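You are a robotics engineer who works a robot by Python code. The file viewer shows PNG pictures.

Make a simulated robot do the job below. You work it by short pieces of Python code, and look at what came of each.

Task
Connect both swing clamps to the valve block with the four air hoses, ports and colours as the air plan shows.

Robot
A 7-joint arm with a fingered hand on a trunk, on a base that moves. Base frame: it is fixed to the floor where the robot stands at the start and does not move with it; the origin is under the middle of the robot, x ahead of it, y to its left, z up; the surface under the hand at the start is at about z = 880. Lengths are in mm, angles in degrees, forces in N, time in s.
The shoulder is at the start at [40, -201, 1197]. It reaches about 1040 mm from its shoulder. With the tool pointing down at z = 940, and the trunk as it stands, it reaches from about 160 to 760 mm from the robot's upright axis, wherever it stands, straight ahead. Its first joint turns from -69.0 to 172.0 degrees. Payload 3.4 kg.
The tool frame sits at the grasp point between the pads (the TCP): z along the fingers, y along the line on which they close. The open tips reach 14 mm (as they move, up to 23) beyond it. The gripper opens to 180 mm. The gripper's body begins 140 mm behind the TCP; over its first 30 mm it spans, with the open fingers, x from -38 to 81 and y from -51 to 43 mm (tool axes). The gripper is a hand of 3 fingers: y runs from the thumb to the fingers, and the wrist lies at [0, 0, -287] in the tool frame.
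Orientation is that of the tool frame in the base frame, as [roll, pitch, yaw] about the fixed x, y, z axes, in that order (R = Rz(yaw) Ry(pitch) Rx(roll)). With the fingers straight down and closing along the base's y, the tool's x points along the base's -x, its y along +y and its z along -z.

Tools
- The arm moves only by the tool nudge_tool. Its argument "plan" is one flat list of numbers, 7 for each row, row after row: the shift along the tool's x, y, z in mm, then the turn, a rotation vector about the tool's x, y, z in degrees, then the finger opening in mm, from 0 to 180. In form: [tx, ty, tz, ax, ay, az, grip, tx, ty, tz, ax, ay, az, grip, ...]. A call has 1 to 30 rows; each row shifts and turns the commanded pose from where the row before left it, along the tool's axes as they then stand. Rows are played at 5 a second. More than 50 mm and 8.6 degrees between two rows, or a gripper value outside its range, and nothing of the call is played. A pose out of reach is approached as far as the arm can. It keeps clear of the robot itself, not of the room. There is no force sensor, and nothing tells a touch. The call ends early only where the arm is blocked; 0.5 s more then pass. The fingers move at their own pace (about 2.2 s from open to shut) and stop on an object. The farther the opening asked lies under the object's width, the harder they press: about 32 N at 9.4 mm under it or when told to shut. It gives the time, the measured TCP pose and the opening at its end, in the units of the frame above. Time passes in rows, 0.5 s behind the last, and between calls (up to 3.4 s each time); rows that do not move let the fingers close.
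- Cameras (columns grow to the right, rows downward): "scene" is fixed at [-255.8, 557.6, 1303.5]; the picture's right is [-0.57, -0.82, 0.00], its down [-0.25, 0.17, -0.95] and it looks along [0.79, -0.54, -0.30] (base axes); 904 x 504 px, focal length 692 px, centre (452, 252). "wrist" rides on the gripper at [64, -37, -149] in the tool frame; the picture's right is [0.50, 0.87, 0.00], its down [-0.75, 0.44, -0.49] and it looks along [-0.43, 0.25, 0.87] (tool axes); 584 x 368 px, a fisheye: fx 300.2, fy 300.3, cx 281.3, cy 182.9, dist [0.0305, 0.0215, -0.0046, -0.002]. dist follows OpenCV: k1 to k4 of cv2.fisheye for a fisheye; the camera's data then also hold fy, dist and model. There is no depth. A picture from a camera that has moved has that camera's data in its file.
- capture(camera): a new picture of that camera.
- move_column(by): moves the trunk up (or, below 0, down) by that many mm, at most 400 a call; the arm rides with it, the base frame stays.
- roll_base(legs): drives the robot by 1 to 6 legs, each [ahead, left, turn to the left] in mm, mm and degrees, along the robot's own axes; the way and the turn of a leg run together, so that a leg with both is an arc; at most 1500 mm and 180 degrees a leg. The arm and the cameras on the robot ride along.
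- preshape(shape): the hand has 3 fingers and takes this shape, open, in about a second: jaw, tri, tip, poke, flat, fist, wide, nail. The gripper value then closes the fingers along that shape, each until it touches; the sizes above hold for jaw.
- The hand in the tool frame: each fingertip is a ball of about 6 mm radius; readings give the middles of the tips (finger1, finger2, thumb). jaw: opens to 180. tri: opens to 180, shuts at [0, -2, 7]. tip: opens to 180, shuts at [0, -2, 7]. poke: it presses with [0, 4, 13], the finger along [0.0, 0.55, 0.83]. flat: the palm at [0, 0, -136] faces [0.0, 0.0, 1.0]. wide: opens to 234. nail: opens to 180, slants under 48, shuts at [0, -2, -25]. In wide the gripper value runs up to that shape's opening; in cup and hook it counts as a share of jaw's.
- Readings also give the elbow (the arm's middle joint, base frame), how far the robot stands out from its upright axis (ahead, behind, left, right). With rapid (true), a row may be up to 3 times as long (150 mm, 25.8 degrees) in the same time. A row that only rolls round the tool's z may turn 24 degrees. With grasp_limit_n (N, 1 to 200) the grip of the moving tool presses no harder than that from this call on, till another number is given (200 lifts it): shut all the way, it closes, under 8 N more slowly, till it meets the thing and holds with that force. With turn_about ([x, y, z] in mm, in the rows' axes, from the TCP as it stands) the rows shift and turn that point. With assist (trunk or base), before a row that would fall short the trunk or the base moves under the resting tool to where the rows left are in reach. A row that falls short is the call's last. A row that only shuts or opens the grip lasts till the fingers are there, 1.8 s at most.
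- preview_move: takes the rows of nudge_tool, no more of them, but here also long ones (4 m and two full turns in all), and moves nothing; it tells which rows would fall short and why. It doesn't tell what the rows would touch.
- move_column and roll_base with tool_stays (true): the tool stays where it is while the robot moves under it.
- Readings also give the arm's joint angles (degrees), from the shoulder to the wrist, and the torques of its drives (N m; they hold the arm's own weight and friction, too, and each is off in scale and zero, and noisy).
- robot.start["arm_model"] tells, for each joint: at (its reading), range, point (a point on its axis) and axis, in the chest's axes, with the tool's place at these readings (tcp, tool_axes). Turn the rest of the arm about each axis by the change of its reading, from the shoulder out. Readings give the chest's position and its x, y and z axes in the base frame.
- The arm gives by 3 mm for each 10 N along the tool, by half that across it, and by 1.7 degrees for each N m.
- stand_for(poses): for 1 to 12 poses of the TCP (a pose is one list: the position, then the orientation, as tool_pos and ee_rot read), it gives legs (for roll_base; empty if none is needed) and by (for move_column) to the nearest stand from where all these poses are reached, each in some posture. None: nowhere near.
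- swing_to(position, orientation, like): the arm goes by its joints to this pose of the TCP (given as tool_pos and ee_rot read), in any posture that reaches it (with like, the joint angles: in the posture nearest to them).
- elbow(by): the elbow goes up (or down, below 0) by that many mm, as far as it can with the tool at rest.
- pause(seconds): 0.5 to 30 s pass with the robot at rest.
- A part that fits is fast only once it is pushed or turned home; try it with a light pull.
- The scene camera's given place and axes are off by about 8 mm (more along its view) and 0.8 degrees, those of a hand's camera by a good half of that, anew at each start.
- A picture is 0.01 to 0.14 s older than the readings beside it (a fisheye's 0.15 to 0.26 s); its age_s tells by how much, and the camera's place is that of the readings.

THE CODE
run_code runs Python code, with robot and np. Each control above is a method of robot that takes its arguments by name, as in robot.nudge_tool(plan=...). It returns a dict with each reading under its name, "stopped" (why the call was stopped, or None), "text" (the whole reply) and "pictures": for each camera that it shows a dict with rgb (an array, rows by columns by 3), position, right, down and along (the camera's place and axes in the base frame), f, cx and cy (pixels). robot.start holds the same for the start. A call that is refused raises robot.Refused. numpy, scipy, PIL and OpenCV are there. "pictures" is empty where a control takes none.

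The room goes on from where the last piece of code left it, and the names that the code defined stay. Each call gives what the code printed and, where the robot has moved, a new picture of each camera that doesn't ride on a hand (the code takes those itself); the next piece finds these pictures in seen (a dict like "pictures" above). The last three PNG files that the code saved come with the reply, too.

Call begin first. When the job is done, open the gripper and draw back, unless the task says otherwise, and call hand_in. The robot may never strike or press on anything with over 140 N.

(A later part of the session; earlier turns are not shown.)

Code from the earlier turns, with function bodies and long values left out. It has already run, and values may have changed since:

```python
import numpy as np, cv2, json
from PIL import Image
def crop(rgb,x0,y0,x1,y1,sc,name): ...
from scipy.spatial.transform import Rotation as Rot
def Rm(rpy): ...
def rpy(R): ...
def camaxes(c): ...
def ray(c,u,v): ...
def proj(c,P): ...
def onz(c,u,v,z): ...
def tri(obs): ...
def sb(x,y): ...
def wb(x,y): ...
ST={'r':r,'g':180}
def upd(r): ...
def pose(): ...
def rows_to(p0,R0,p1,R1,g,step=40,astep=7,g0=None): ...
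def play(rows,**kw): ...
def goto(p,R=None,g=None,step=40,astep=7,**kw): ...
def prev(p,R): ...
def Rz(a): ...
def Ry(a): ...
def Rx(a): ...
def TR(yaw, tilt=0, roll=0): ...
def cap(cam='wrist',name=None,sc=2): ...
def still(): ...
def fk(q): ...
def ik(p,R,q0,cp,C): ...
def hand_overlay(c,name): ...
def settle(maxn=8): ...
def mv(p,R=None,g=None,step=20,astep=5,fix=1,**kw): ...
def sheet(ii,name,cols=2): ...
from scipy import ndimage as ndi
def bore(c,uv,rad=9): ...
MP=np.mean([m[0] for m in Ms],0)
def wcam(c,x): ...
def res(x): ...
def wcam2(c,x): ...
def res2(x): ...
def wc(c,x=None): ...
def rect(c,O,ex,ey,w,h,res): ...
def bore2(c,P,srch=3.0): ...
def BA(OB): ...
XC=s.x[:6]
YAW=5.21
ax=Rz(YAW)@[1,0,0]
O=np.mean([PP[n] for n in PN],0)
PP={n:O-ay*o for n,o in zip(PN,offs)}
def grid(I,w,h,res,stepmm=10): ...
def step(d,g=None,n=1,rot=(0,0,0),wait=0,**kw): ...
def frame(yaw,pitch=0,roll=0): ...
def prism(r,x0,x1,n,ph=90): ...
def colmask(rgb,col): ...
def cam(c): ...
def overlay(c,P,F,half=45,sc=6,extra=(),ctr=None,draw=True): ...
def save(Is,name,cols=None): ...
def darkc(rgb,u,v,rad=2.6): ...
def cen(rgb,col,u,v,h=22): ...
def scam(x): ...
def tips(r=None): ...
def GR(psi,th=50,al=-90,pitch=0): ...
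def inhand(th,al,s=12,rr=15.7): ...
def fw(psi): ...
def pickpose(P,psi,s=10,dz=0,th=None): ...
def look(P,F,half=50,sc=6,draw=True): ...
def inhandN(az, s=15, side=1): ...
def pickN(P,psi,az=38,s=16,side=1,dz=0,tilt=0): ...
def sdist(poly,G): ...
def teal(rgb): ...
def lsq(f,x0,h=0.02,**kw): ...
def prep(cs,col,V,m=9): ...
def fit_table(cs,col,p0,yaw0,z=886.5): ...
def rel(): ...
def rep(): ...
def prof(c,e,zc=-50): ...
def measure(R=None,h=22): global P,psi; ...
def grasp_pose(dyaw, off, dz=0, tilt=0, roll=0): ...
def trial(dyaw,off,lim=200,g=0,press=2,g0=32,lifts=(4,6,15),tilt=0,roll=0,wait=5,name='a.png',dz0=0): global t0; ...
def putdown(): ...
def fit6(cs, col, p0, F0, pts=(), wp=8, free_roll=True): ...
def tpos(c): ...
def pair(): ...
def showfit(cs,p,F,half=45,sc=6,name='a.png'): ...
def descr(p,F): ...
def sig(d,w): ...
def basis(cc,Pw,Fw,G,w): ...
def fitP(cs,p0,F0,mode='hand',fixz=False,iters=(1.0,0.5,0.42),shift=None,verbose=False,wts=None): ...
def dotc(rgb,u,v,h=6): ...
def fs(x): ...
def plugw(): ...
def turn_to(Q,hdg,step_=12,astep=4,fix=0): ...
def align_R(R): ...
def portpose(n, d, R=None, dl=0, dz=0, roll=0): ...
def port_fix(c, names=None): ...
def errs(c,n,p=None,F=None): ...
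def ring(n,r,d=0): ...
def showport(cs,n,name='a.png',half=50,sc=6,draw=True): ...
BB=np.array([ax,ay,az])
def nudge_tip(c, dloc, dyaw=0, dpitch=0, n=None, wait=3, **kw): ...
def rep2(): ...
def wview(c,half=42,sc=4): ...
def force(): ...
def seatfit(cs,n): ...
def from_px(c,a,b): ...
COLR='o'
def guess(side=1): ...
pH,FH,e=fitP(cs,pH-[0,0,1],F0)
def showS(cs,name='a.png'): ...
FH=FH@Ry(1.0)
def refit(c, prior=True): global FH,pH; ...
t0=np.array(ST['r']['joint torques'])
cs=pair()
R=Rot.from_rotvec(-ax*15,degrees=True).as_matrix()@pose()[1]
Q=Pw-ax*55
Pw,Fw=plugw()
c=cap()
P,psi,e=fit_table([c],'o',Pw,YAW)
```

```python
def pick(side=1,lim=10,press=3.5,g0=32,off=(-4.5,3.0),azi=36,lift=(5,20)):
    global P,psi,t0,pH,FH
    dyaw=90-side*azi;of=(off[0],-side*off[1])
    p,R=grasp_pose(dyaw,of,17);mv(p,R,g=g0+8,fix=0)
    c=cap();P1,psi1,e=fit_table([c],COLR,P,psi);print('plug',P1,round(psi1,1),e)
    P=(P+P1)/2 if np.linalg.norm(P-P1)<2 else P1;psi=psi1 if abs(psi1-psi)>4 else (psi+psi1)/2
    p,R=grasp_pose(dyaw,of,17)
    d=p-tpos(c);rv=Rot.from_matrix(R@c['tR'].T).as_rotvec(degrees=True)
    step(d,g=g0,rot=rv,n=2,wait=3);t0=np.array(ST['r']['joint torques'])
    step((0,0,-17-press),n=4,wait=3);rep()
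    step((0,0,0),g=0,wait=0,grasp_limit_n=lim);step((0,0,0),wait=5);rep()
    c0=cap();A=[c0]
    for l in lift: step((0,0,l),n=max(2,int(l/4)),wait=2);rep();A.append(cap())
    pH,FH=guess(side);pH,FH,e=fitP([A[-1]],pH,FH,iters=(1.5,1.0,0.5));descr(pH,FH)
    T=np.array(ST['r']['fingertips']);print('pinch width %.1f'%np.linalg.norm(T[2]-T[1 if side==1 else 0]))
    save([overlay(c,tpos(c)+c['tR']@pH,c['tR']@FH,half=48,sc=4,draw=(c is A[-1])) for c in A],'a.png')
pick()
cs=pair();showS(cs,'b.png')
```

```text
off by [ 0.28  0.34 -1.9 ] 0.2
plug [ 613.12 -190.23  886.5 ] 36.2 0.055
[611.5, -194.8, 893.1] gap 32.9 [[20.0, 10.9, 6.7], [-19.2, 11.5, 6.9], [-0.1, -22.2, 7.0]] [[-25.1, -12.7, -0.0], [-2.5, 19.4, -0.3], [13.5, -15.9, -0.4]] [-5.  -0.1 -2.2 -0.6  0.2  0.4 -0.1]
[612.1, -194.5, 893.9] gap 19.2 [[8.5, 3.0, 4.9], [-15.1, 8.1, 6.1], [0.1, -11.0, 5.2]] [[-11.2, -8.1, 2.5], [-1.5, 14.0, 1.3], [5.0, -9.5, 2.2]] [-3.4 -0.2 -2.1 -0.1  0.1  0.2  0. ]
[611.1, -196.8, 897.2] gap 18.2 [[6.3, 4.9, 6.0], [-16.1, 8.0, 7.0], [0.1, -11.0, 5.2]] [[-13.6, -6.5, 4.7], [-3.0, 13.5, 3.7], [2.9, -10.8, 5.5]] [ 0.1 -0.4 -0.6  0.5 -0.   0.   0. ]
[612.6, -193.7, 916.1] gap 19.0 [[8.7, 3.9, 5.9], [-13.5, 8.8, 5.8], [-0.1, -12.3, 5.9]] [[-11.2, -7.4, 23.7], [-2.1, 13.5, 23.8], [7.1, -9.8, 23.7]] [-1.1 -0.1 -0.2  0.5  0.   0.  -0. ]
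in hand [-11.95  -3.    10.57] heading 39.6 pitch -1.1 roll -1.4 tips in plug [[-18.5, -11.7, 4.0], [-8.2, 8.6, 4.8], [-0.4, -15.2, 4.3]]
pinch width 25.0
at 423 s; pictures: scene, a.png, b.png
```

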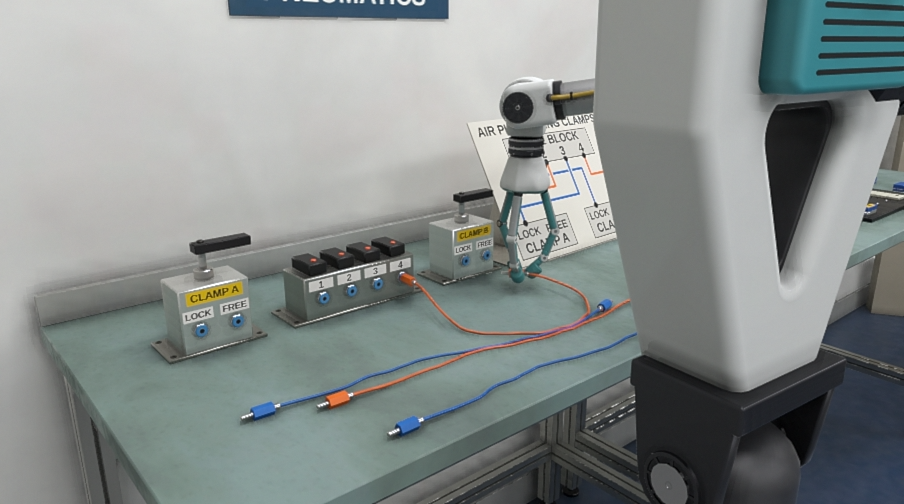

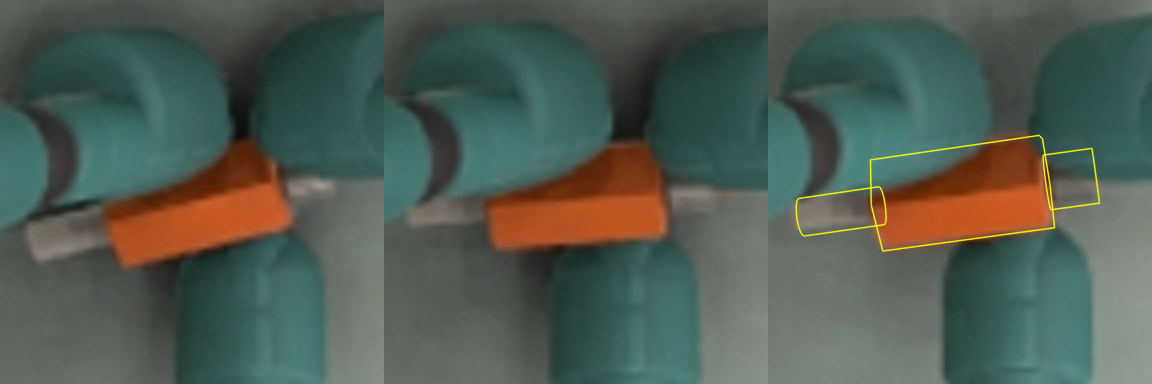

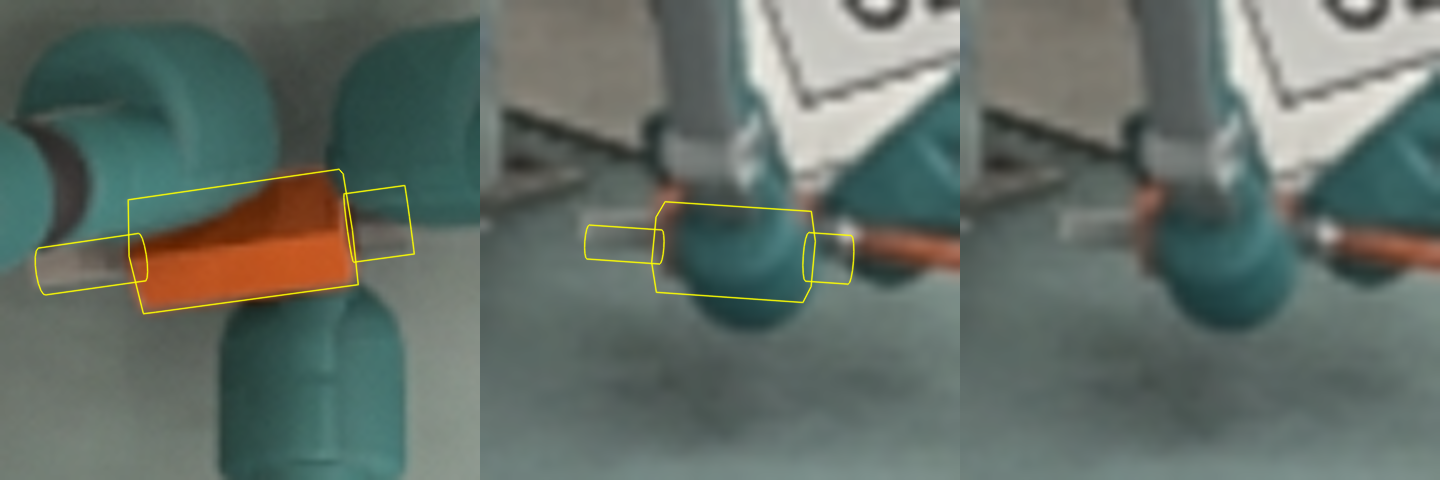

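```python
def slide(p,z):
    camp=MP+XC[:3];d=p-camp;return camp+d*(z-camp[2])/d[2]
pH,FH,e=fitP(cs,slide(pH,7.5),FH,iters=(0.6,0.42));print(e);descr(pH,FH);showS(cs,'b.png')
p,R=portpose('BF',-30);mv(p,R,step=10,astep=4,fix=0)
p,R=portpose('BF',-12);mv(p,R,step=8,astep=4,fix=0);rep2()
cs=pair();errs(cs[0],'BF');refit(cs[0]);errs(cs[0],'BF');showport(cs,'BF')
```

```text
[6.7, 9.9]
in hand [-10.54  -3.57   7.82] heading 40.0 pitch -1.8 roll -1.3 tips in plug [[-18.1, -10.1, 1.1], [-7.7, 10.1, 2.0], [0.0, -13.7, 1.6]]
off by [-1.65 -1.14  0.11] 0.4
[652.0, -193.7, 927.6] along -48.1 gap 18.4 [[8.7, 3.9, 5.9], [-13.5, 8.8, 5.8], [-0.1, -12.3, 5.9]] [ 1.08 -0.65 -0.62  0.43 -0.06  0.08  0.02] 
tip rel port (depth,left,up) [-12.1    0.04   0.01] yaw -0.3 pitch 0.0
refit shift [ 0.5 -0.7 -0. ] free fit tip [ 0.7 -0.4 -0.5] [7.0]
tip rel port (depth,left,up) [-11.56  -0.64   0.03] yaw -0.6 pitch 0.0
at 428 s; pictures: scene, b.png, a.png
```

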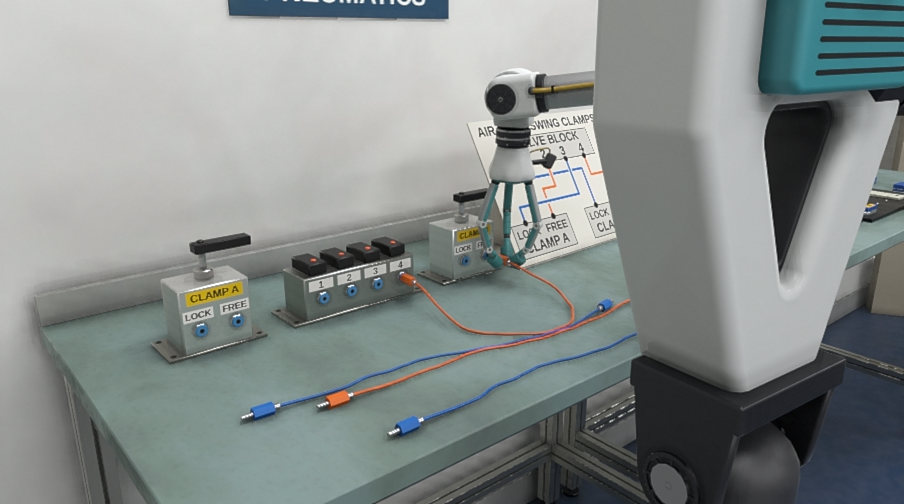

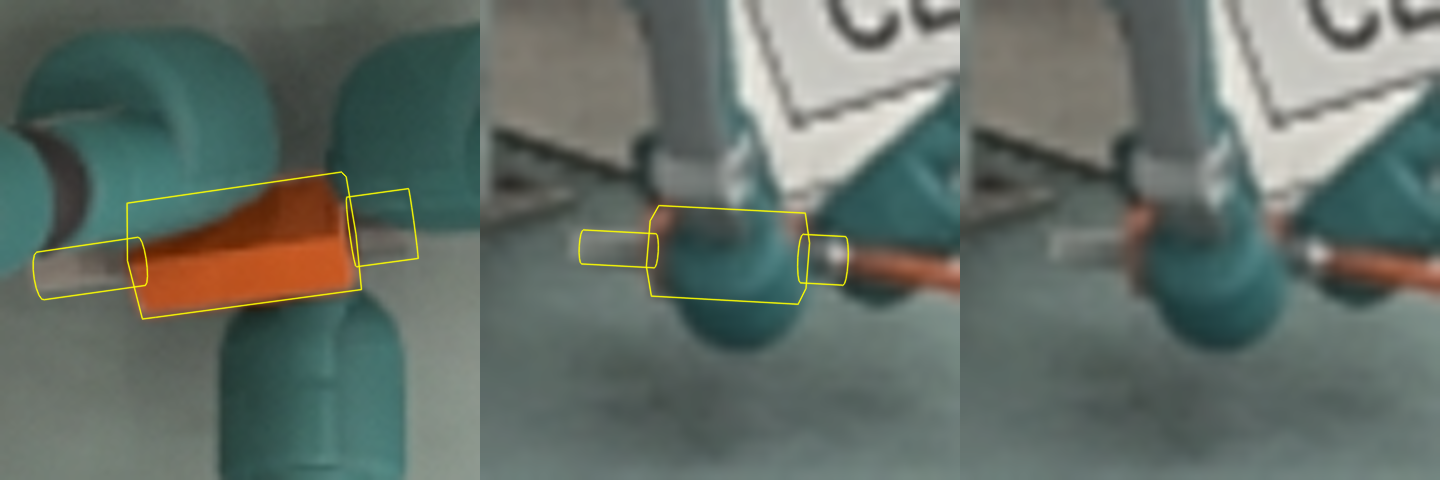

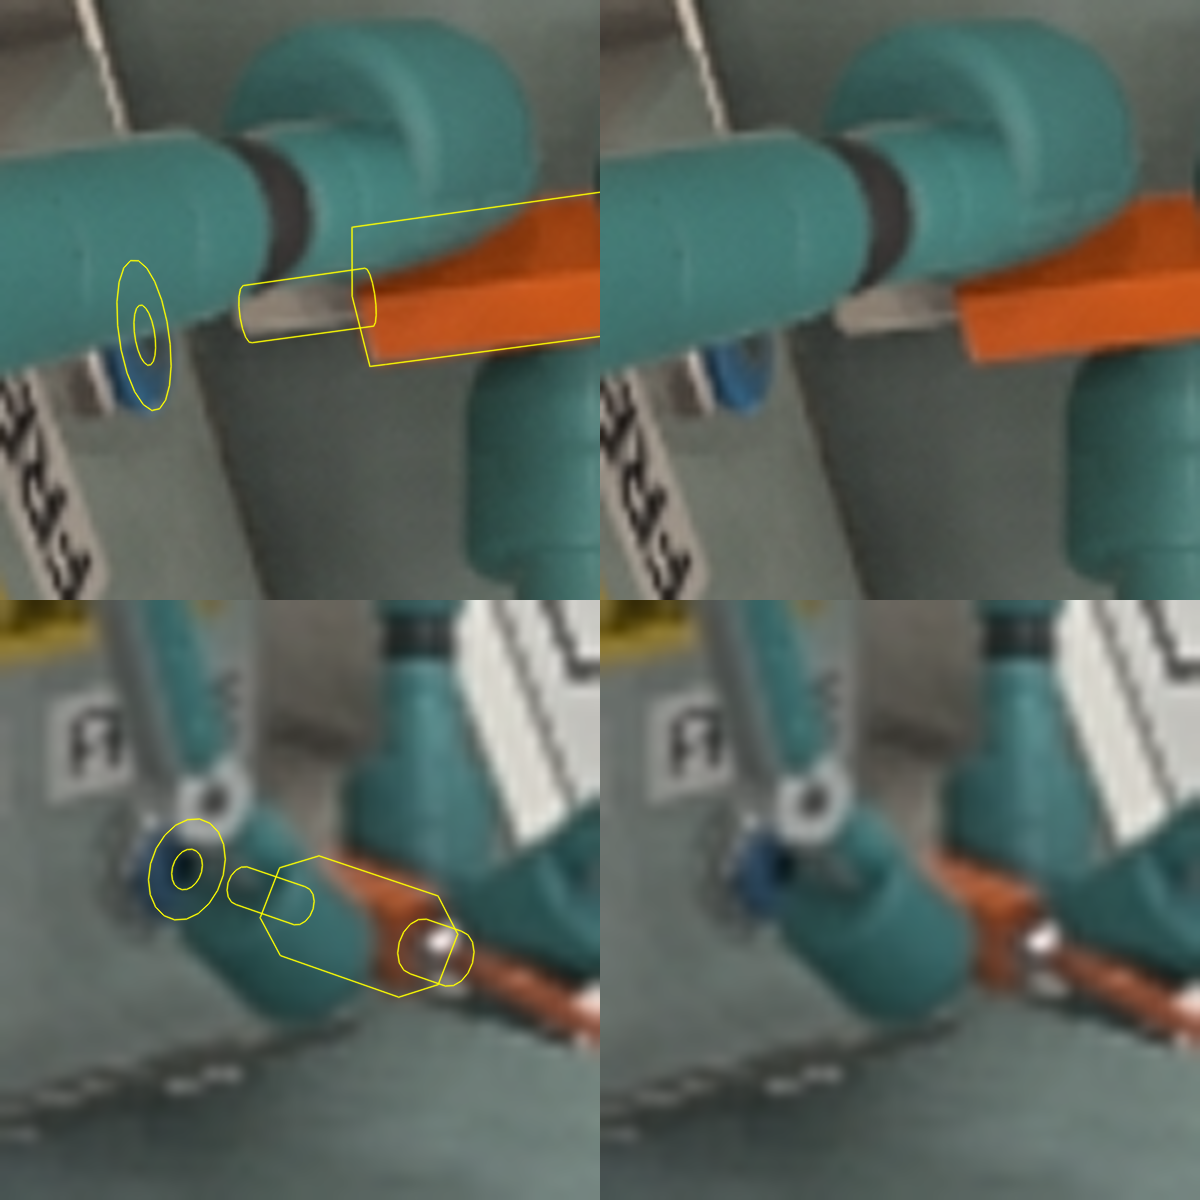

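```python
nudge_tip(cs[0],(8.5,1.4,-0.4),0.5,wait=4);t0=np.array(ST['r']['joint torques']);rep2()
def feed(n,d=2,fmax=9,first=(0,0)):
    A=[wview(cap())]
    for i in range(n):
        nudge_tip(cs[0],(d,*(first if i==0 else (0,0))),wait=2);F_=force();r=ST['r']
        print('along %.1f'%(ax@(np.array(r['tool_pos'])-O)),'F',F_,'gap',r['finger_gap'],r['fingertips'],r['stopped'] or '');A.append(wview(cap()))
        if np.linalg.norm(F_)>fmax: break
    save(A,'a.png',4)
feed(7)
```

```text
[661.8, -190.4, 926.5] along -38.0 gap 18.5 [[8.7, 3.9, 5.9], [-13.5, 8.8, 5.8], [-0.1, -12.3, 5.9]] [0. 0. 0. 0. 0. 0. 0.] 
along -35.9 F [-0.2 -0.   0.9] gap 18.5 [[8.7, 3.9, 5.9], [-14.2, 6.6, 5.9], [-0.2, -12.3, 6.4]] 
along -33.4 F [1.3 0.2 1.2] gap 18.4 [[8.7, 3.9, 5.9], [-14.0, 8.4, 6.1], [0.0, -12.2, 5.7]] 
along -32.2 F [2.3 0.7 0.8] gap 18.4 [[6.9, 5.2, 6.3], [-14.0, 8.4, 6.1], [0.2, -10.4, 5.4]] 
along -33.0 F [3.2 0.6 0.7] gap 17.5 [[6.9, 5.2, 6.3], [-14.8, 8.8, 5.7], [0.3, -11.4, 5.8]] 
along -30.2 F [4.7 0.8 0.6] gap 17.5 [[7.8, 6.2, 6.3], [-14.8, 8.8, 5.7], [0.2, -12.1, 4.4]] 
along -27.8 F [ 4.6  0.7 -0.1] gap 17.6 [[7.8, 6.2, 6.3], [-14.8, 8.8, 5.7], [0.2, -12.1, 4.4]] 
along -27.4 F [5.6 1.2 0.8] gap 18.0 [[7.7, 6.6, 6.4], [-12.7, 8.9, 5.7], [0.2, -12.1, 4.4]]
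at 437 s; pictures: scene, a.png
```

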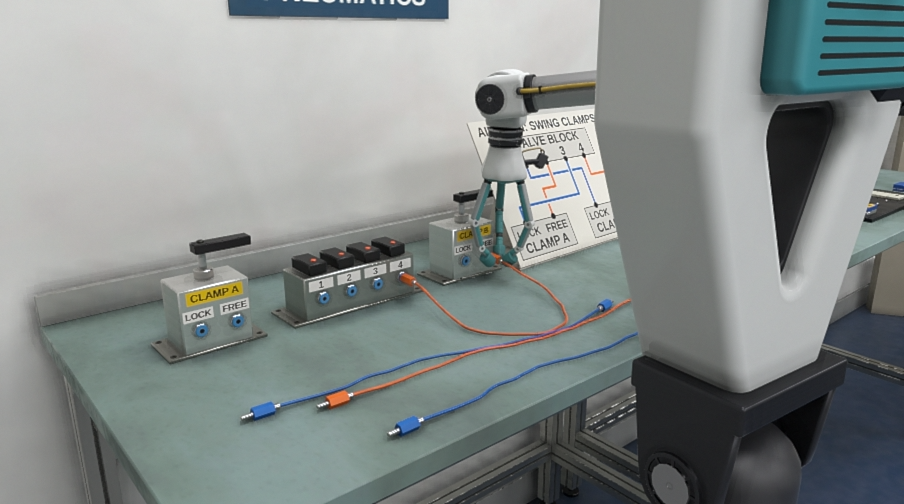

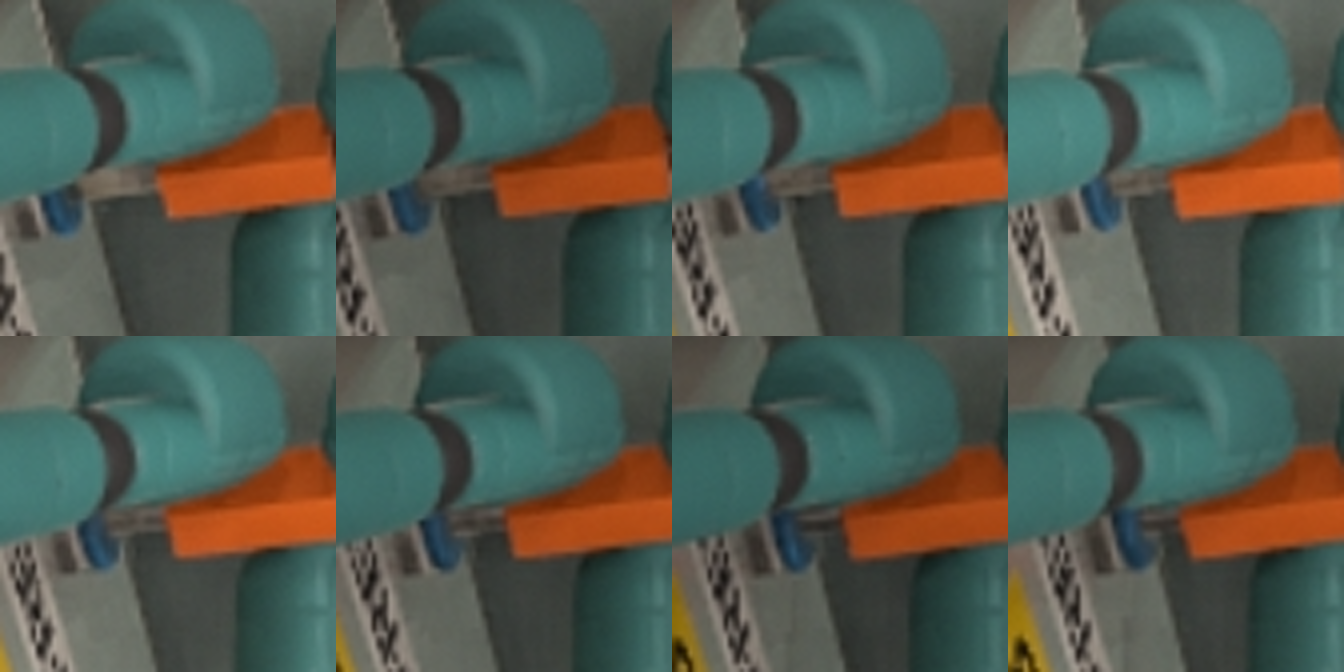

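```python
def roll_about(deg,n=5):
    global t0
    Fb=force();p,R=pose();arm=R@pH;dR=Rot.from_rotvec(ax*deg,degrees=True).as_matrix()
    row=[0,0,0]+list(R.T@ax*deg/n)+[ST['g']]
    play([row]*n+[[0]*6+[ST['g']]]*3,turn_about=[float(x) for x in pH]);print('F before',Fb,'after',force())
roll_about(15);rep2()
cs=[cap()]
feed(7,fmax=14)
```

```text
F before [5.6 1.2 0.8] after [ 5.8  2.1 -1.3]
[673.0, -192.0, 924.8] along -27.0 gap 18.0 [[7.7, 6.6, 6.4], [-14.5, 9.3, 6.5], [0.2, -12.1, 4.4]] [ 1.74 -0.89  0.55  0.99  0.09  1.78  0.  ] 
along -25.8 F [ 7.6  1.6 -1.2] gap 18.5 [[7.7, 6.6, 6.4], [-12.9, 9.5, 5.6], [0.4, -10.1, 5.1]] 
along -24.9 F [ 9.2  1.3 -0.1] gap 18.5 [[8.0, 7.2, 5.5], [-12.9, 9.5, 5.6], [0.4, -10.1, 5.1]] 
along -24.7 F [12.1  1.9 -0.4] gap 18.9 [[9.5, 7.8, 6.1], [-13.6, 11.1, 6.7], [0.6, -9.3, 5.3]] 
along -23.6 F [13.4  1.8 -0.7] gap 19.0 [[9.7, 9.4, 5.9], [-11.5, 11.8, 6.4], [0.6, -9.3, 5.3]] 
along -21.0 F [15.8  1.8 -0.4] gap 19.0 [[9.5, 9.2, 7.1], [-11.5, 11.8, 6.4], [0.6, -9.3, 5.3]]
at 443 s; pictures: scene, a.png
```

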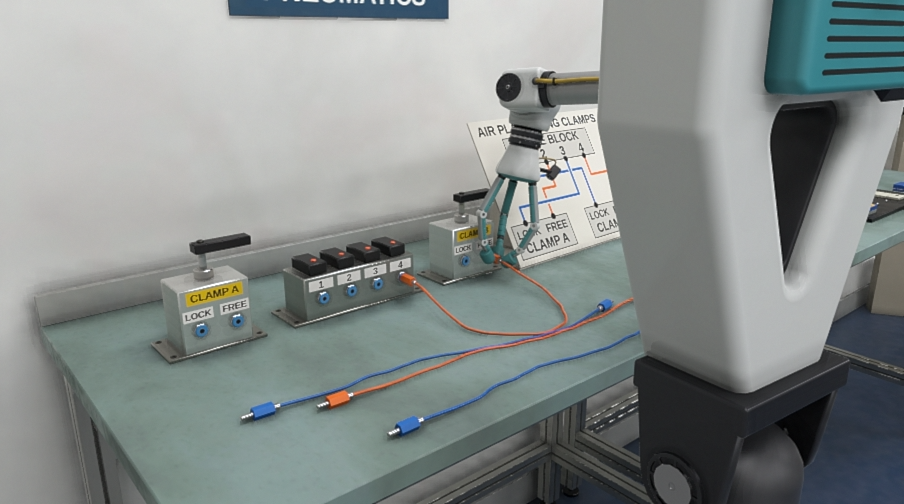

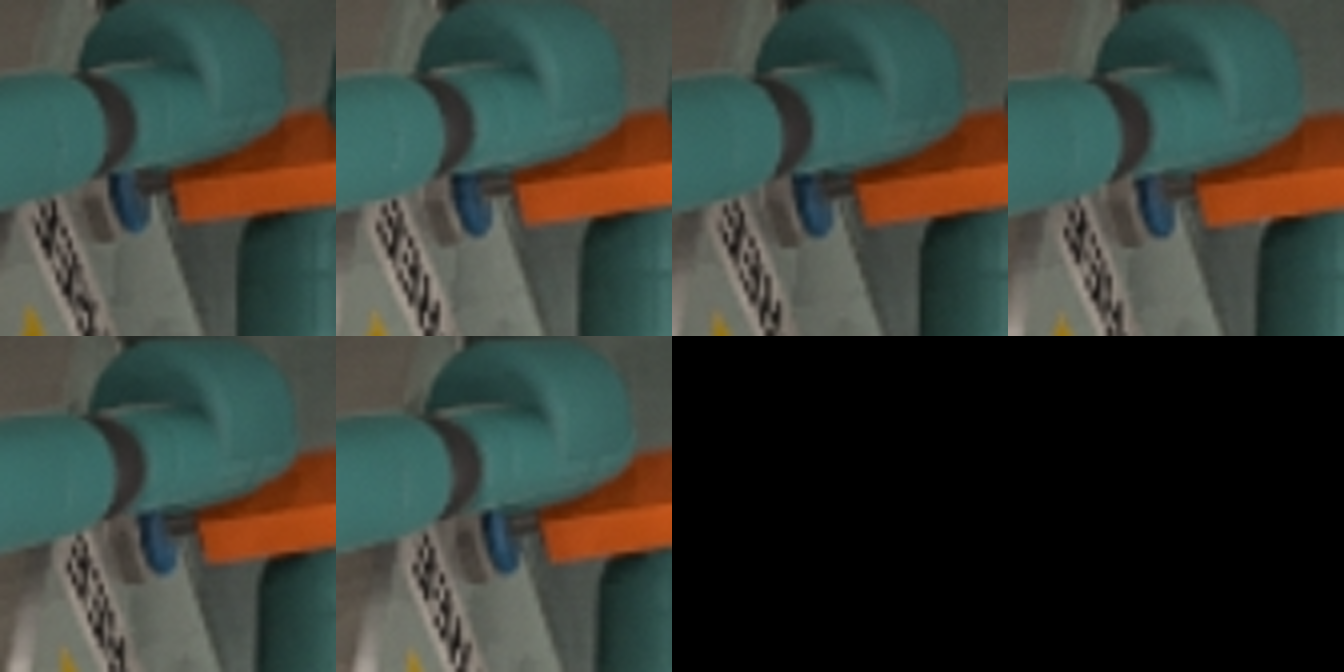

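```python
cs=pair();pH0,FH0=pH.copy(),FH.copy();errs(cs[0],'BF');refit(cs[0]);errs(cs[0],'BF');descr(pH,FH);showport(cs,'BF')
```

```text
tip rel port (depth,left,up) [15.25 -0.08 -2.5 ] yaw 0.1 pitch -0.1
refit shift [-8.8 -0.6 -0.9] free fit tip [   3.6   67.2 -128.2] [8.3]
tip rel port (depth,left,up) [ 6.42 -0.44 -3.53] yaw -3.3 pitch -2.5
in hand [-5.81  3.19  7.82] heading 1.9 pitch -2.5 roll 50.9 tips in plug [[-13.8, -7.3, 5.2], [-3.8, 8.5, -4.6], [6.3, -8.4, 9.6]]
at 443 s; pictures: a.png
```

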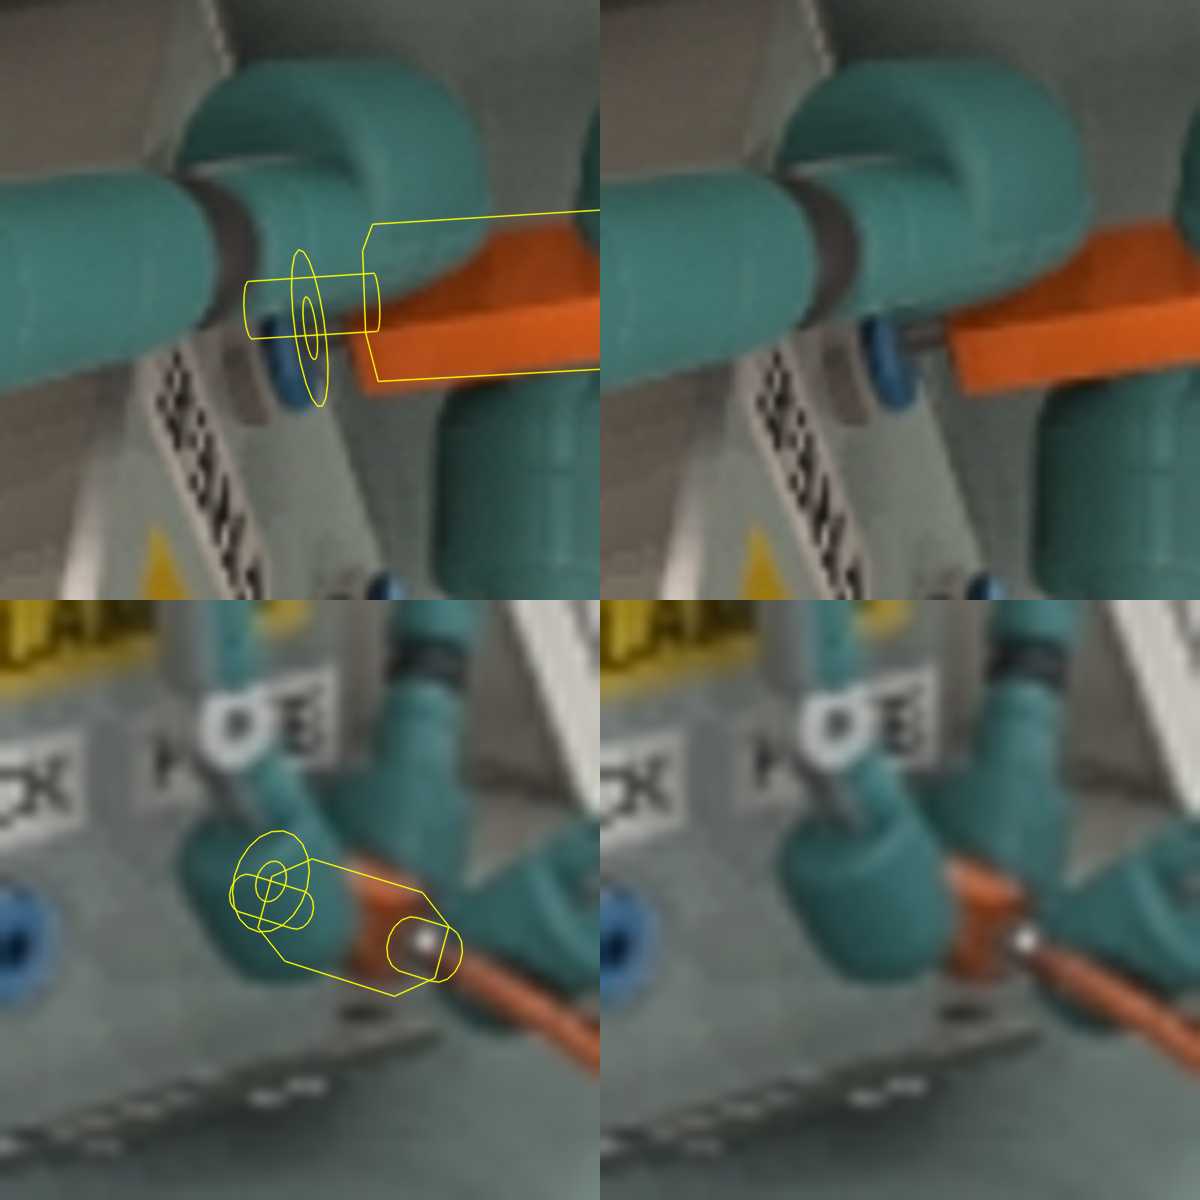

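```python
pH,FH=pH0,FH0
step((0,0,0),g=0,wait=3,grasp_limit_n=18);rep2();print(force())
feed(4,d=1.8,fmax=23)
```

```text
[678.9, -193.3, 924.1] along -21.2 gap 18.8 [[9.5, 9.0, 6.0], [-11.5, 11.8, 6.4], [0.4, -8.0, 3.9]] [ 6.86 -3.18  1.93  0.05 -0.62  4.49  0.09] 
[15.5  2.2 -1.1]
along -19.9 F [17.2  3.2 -2.6] gap 20.2 [[10.0, 8.4, 5.8], [-11.7, 12.9, 5.7], [-0.3, -5.6, 1.4]] 
along -18.5 F [19.5  4.1 -1.5] gap 20.2 [[10.0, 8.7, 6.2], [-10.0, 14.4, 4.4], [-0.9, -4.2, 1.8]] 
along -16.6 F [17.8  4.  -1. ] gap 20.6 [[11.3, 8.9, 7.1], [-10.0, 14.4, 4.4], [-0.9, -4.2, 1.8]] 
along -16.4 F [19.   4.2 -2.9] gap 20.6 [[11.3, 8.9, 7.1], [-10.0, 14.4, 4.4], [-0.9, -4.2, 1.8]]
at 446 s; pictures: scene, a.png
```

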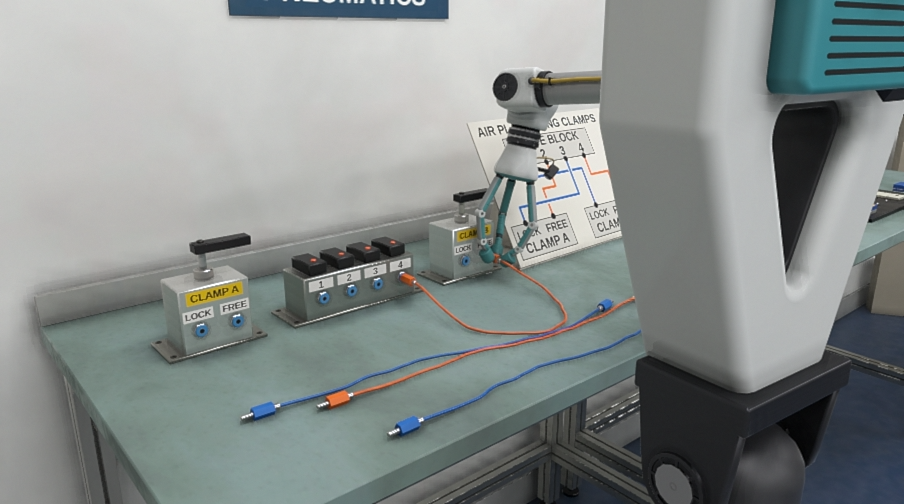

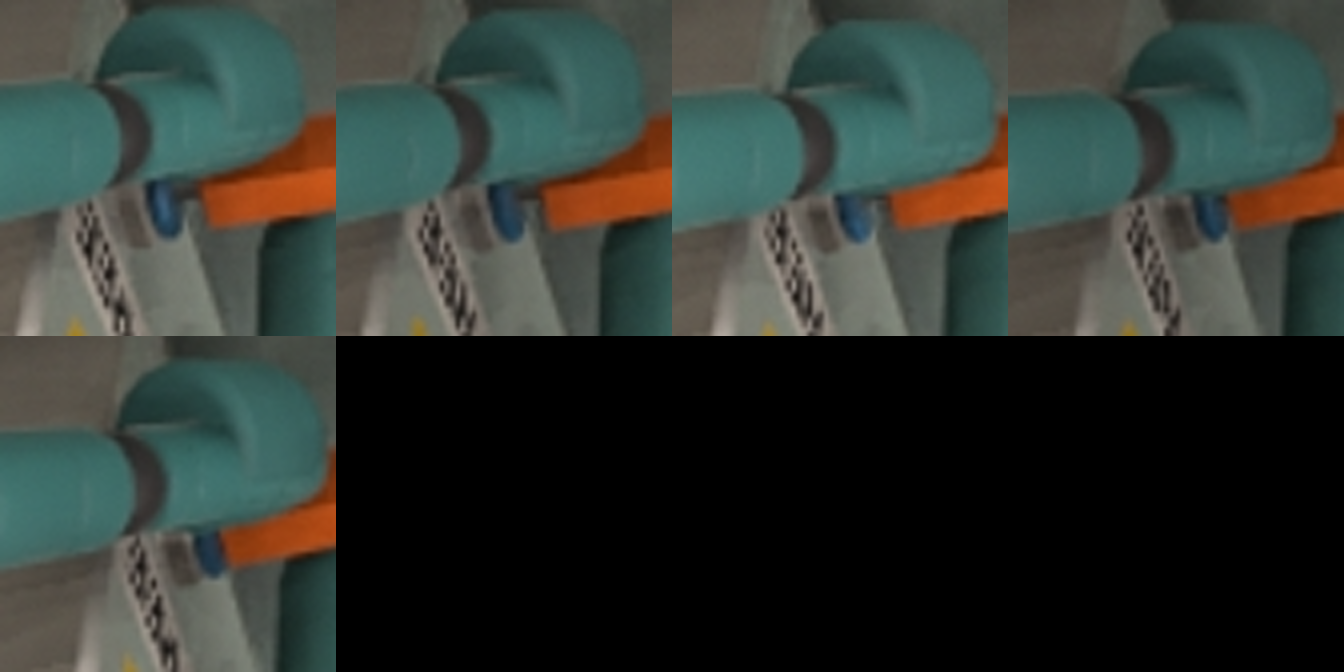

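```python
def wview(c,half=36,sc=6):
    return overlay(c,PP[CUR]-ax*6,np.eye(3),half=half,sc=sc,draw=False)
CUR='BF'
def feed(n,d=2,fmax=9,first=(0,0),fmin=None,name='a.png'):
    A=[wview(cap(),28,6)]
    for i in range(n):
        nudge_tip(cs[0],(d,*(first if i==0 else (0,0))),wait=2);F_=force();r=ST['r']
        print('along %.1f'%(ax@(np.array(r['tool_pos'])-O)),'F',F_,'gap',r['finger_gap'],r['fingertips'],r['stopped'] or '');A.append(wview(cap(),28,6))
        if d>0 and np.linalg.norm(F_)>fmax: break
        if fmin is not None and F_[0]<fmin: break
    save(A[-12:],name,4)
feed(2,d=1.8,fmax=23)
```

```text
along -14.2 F [21.7  4.1 -1. ] gap 20.6 [[11.3, 8.9, 7.1], [-10.0, 14.4, 4.4], [-0.9, -4.2, 1.8]] 
along -13.7 F [25.2  4.5 -2.1] gap 20.2 [[11.4, 9.6, 7.0], [-10.4, 14.6, 4.8], [0.3, -2.6, 1.5]]
at 448 s; pictures: scene, a.png
```

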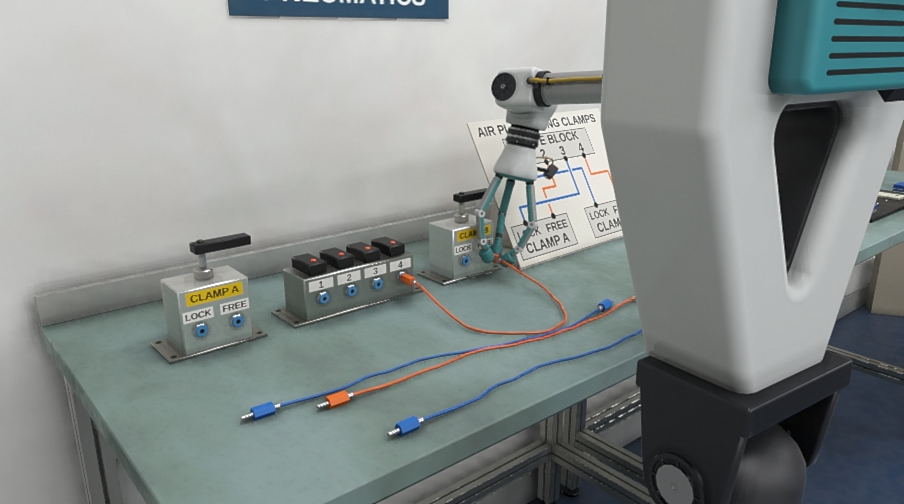

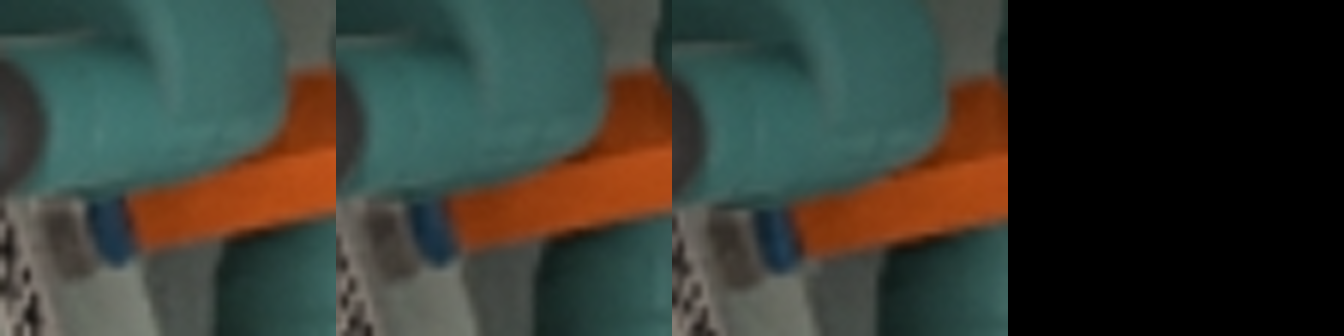

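```python
nudge_tip(cs[0],(-15,0,0),wait=2);print(force())
feed(8,d=-3,fmin=-5,name='b.png')
def release(n,side=1):
    step((0,0,0),g=24,wait=2);rep2();print('open',force())
    R=pose()[1]
    step(BB.T@[-4,0,0]-R[:,2]*16,n=3,wait=1)
    step(BB.T@[-40,0,0]-R[:,2]*35,n=4);settle()
    step((0,0,0),g=80,grasp_limit_n=200)
    c=cap();cS=cap('scene');p=PP[n]-13*ax;F=frame(YAW)
    save([overlay(c,p,F,half=40,sc=6,draw=False),overlay(cS,p,F,half=20,sc=12,draw=False)],'a.png')
```

```text
[ 4.8  3.9 -2.5]
along -20.9 F [ 1.9  3.5 -2.1] gap 19.4 [[8.1, 3.9, 5.8], [-12.5, 8.6, 5.9], [-0.2, -6.9, 2.6]] 
along -24.0 F [-0.4  2.9 -2.5] gap 18.9 [[7.9, 2.4, 6.2], [-12.8, 6.9, 5.8], [0.1, -8.3, 3.0]] 
along -25.4 F [-3.3  2.2 -1.8] gap 17.5 [[5.4, 1.9, 5.4], [-14.0, 6.5, 5.8], [0.1, -8.3, 3.0]] 
along -26.6 F [-5.7  2.5 -2.5] gap 17.4 [[5.0, 1.3, 4.6], [-13.3, 5.4, 6.4], [0.1, -8.3, 3.0]]
at 452 s; pictures: scene, b.png
```

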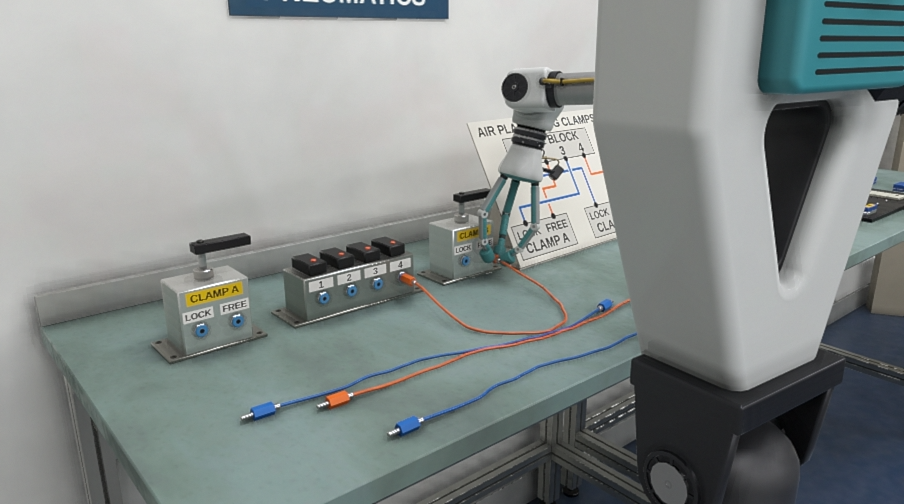

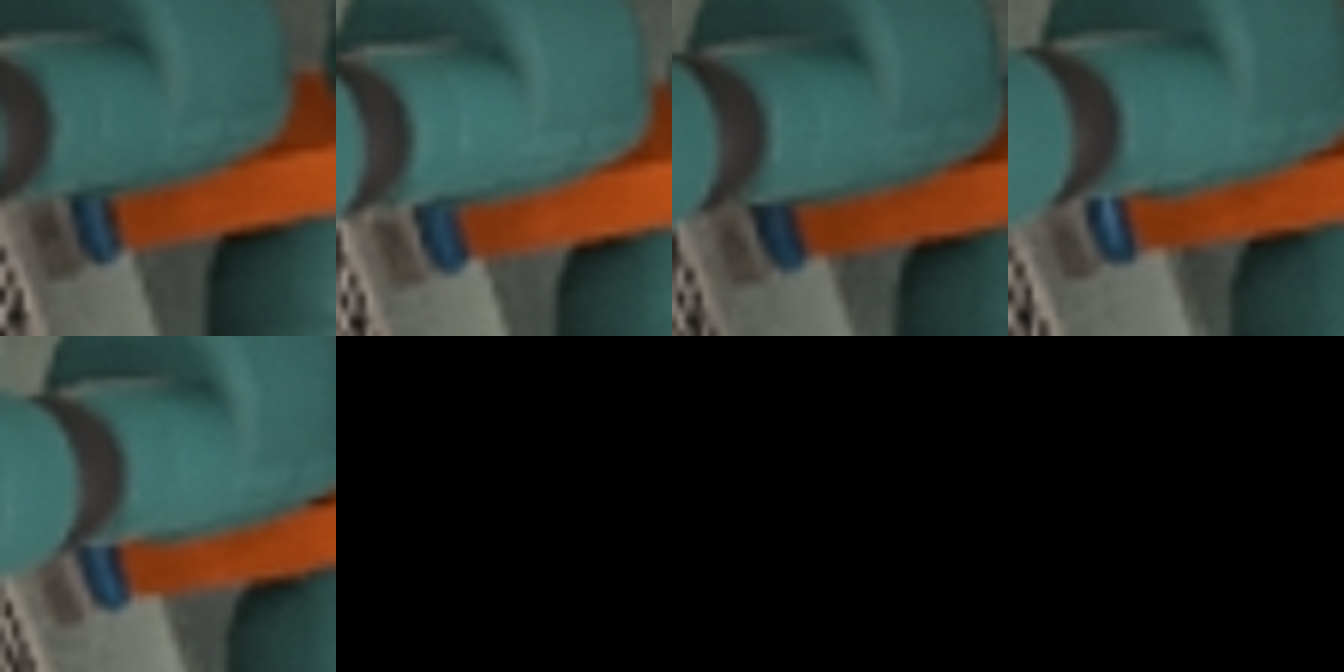

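```python
release('BF')
mv((520,-200,1080),TR(-10,0),g=150,fix=0)
SV=[]
for p,R in [((470,-270,1100),TR(-30,-10)),((450,-60,1120),TR(-30,-12)),((440,200,1120),TR(-30,-12))]:
    mv(p,R,fix=0);SV.append(cap())
def mosaic(SV,name='b.png',x0=230,x1=760,y0=-480,y1=450,res=0.7):
    ctr=np.array([(x0+x1)/2,(y0+y1)/2,884.]);acc=None
    xs=(np.arange(int((y1-y0)/res))+.5)*res-(y1-y0)/2;ys=(np.arange(int((x1-x0)/res))+.5)*res-(x1-x0)/2
    G=ctr+xs[None,:,None]*np.array([0,-1,0])+ys[:,None,None]*np.array([-1,0,0]);best=np.full(G.shape[:2],1e9);out=np.zeros(G.shape[:2]+(3,),np.uint8)
    for c in SV:
        cc=cam(c);uv=proj(cc,G.reshape(-1,3)).reshape(len(ys),len(xs),2).astype(np.float32)
        I=cv2.remap(c['rgb'],uv[...,0],uv[...,1],cv2.INTER_CUBIC)
        fm=ndi.binary_dilation(ndi.binary_opening(teal(c['rgb']),iterations=1),iterations=7).astype(np.uint8)
        fm[130:,:115]=1;fm[130:,460:]=1;fm[290:,265:310]=1
        bad=cv2.remap(fm,uv[...,0],uv[...,1],cv2.INTER_NEAREST,borderMode=cv2.BORDER_CONSTANT,borderValue=3)
        d=np.linalg.norm(G-cc['position'],axis=2)+bad*1000.;m=d<best;out[m]=I[m];best[m]=d[m]
    for y in range(-400,y1,100): u=int((y1-y)/res);cv2.line(out,(u,0),(u,12),(255,255,0),1);cv2.putText(out,str(y),(u+2,24),0,.45,(255,255,0))
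    for x in range(300,x1,100): v=int((x1-x)/res);cv2.line(out,(0,v),(12,v),(255,255,0),1);cv2.putText(out,str(x),(14,v+4),0,.45,(255,255,0))
    Image.fromarray(out).save(name)
    return lambda u,v: np.array([x1-v*res,y1-u*res,886.5])
MO=mosaic(SV)
```

```text
[670.2, -192.7, 924.8] along -29.8 gap 25.5 [[8.3, 3.7, 5.2], [-16.7, 6.7, 5.6], [0.3, -12.5, 2.8]] [-0.92 -0.28 -1.    1.54  0.41  0.06  0.03] 
open [-0.2  1.5 -1.7]
off by [ 2.2 -2.4  1.1] 0.2
off by [-0.8  2.1 -3.3] 0.3
off by [ 0.1 -0.9  2.2] 0.3
at 475 s; pictures: scene, a.png, b.png
```

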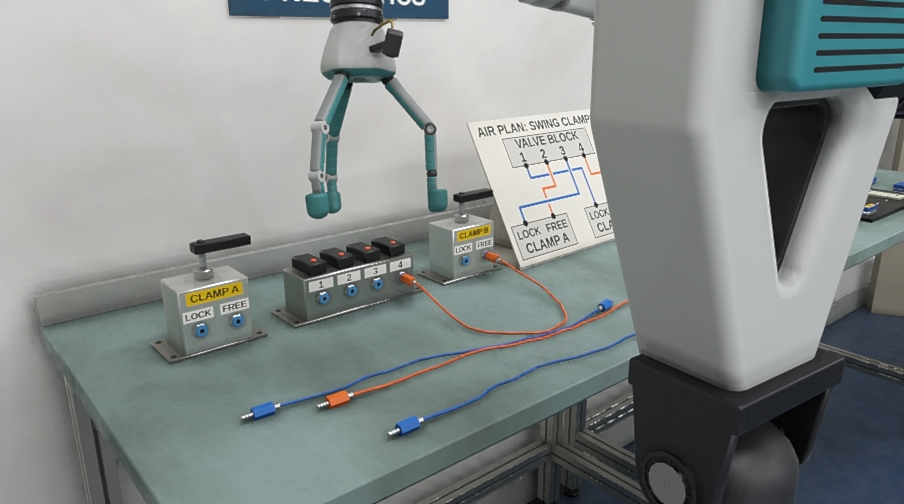

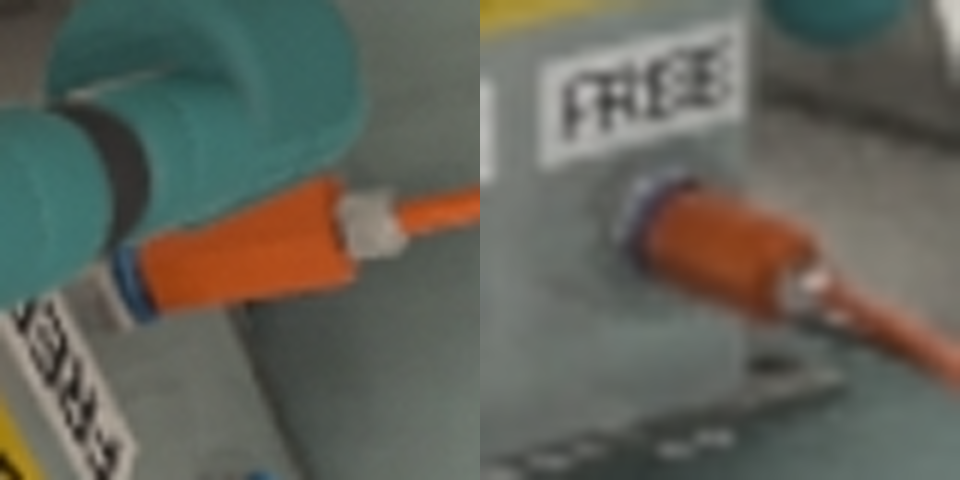

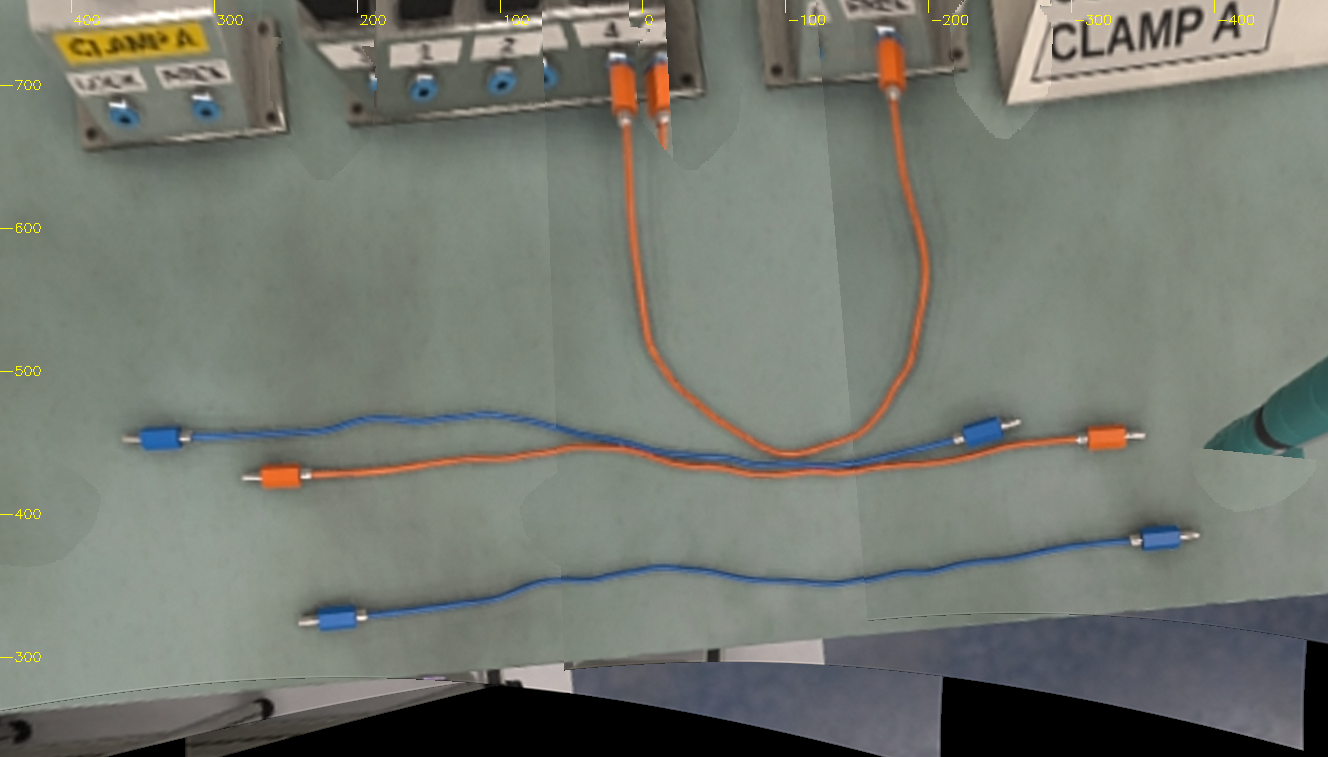

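```python
COLR='b';P=np.array([453.8,335.6,886.5]);psi=92.3
mv((460,320,990),TR(100,0),g=60,fix=0)
measure(TR(psi+54,0))
pick()
cs=pair();pH,FH,e=fitP(cs,slide(pH,7.5),FH,iters=(0.8,0.42));print(e);descr(pH,FH);showS(cs,'b.png')
```

```text
off by [-2.6 -0.4 -0.2] 0.5
off by [3.  1.1 1.1] 0.3
plug [454.2  335.21 886.5 ] 92.9 0.063
off by [ 1.18  0.74 -1.5 ] 0.4
plug [453.27 335.03 886.5 ] 92.1 0.07
[455.8, 332.1, 893.9] gap 32.8 [[19.1, 11.2, 6.8], [-19.0, 11.5, 6.9], [-0.7, -22.0, 7.0]] [[-23.4, -10.9, 0.6], [-1.3, 20.2, 0.5], [15.1, -14.3, 0.4]] [-4.1  0.4 -2.9 -0.9  0.4  0.1  0.1]
[456.2, 330.7, 894.1] gap 19.0 [[8.6, 4.1, 5.7], [-14.9, 8.8, 6.1], [0.0, -9.7, 4.8]] [[-12.9, -6.8, 1.9], [-2.9, 15.0, 1.5], [3.3, -8.0, 2.8]] [-3.3  1.3 -1.7 -0.3  0.2  0.1  0. ]
[454.4, 330.7, 895.5] gap 20.2 [[7.5, 5.3, 4.3], [-14.9, 8.8, 6.1], [-0.5, -11.5, 5.0]] [[-13.1, -3.4, 4.7], [-2.8, 16.7, 2.9], [5.2, -6.8, 4.0]] [ 0.4  1.1  0.1  0.4  0.1 -0.  -0. ]
[456.1, 329.5, 914.8] gap 19.8 [[8.8, 5.5, 5.7], [-13.5, 8.5, 6.2], [-0.5, -11.5, 5.0]] [[-15.3, -6.0, 22.6], [-4.7, 13.8, 22.1], [3.9, -8.5, 23.3]] [-0.   0.6  0.8  0.1  0.1 -0.1  0. ]
in hand [-9.21 -3.29  6.6 ] heading 92.8 pitch -0.1 roll -6.8 tips in plug [[-17.7, -9.4, -0.3], [-7.0, 10.3, 1.6], [1.5, -12.0, 0.2]]
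pinch width 23.9
[5.1, 9.3]
in hand [-10.08  -3.34   7.91] heading 91.9 pitch 1.9 roll -6.6 tips in plug [[-18.1, -10.5, 1.6], [-7.6, 9.3, 3.1], [1.2, -12.8, 1.4]]
at 496 s; pictures: scene, a.png, b.png
```

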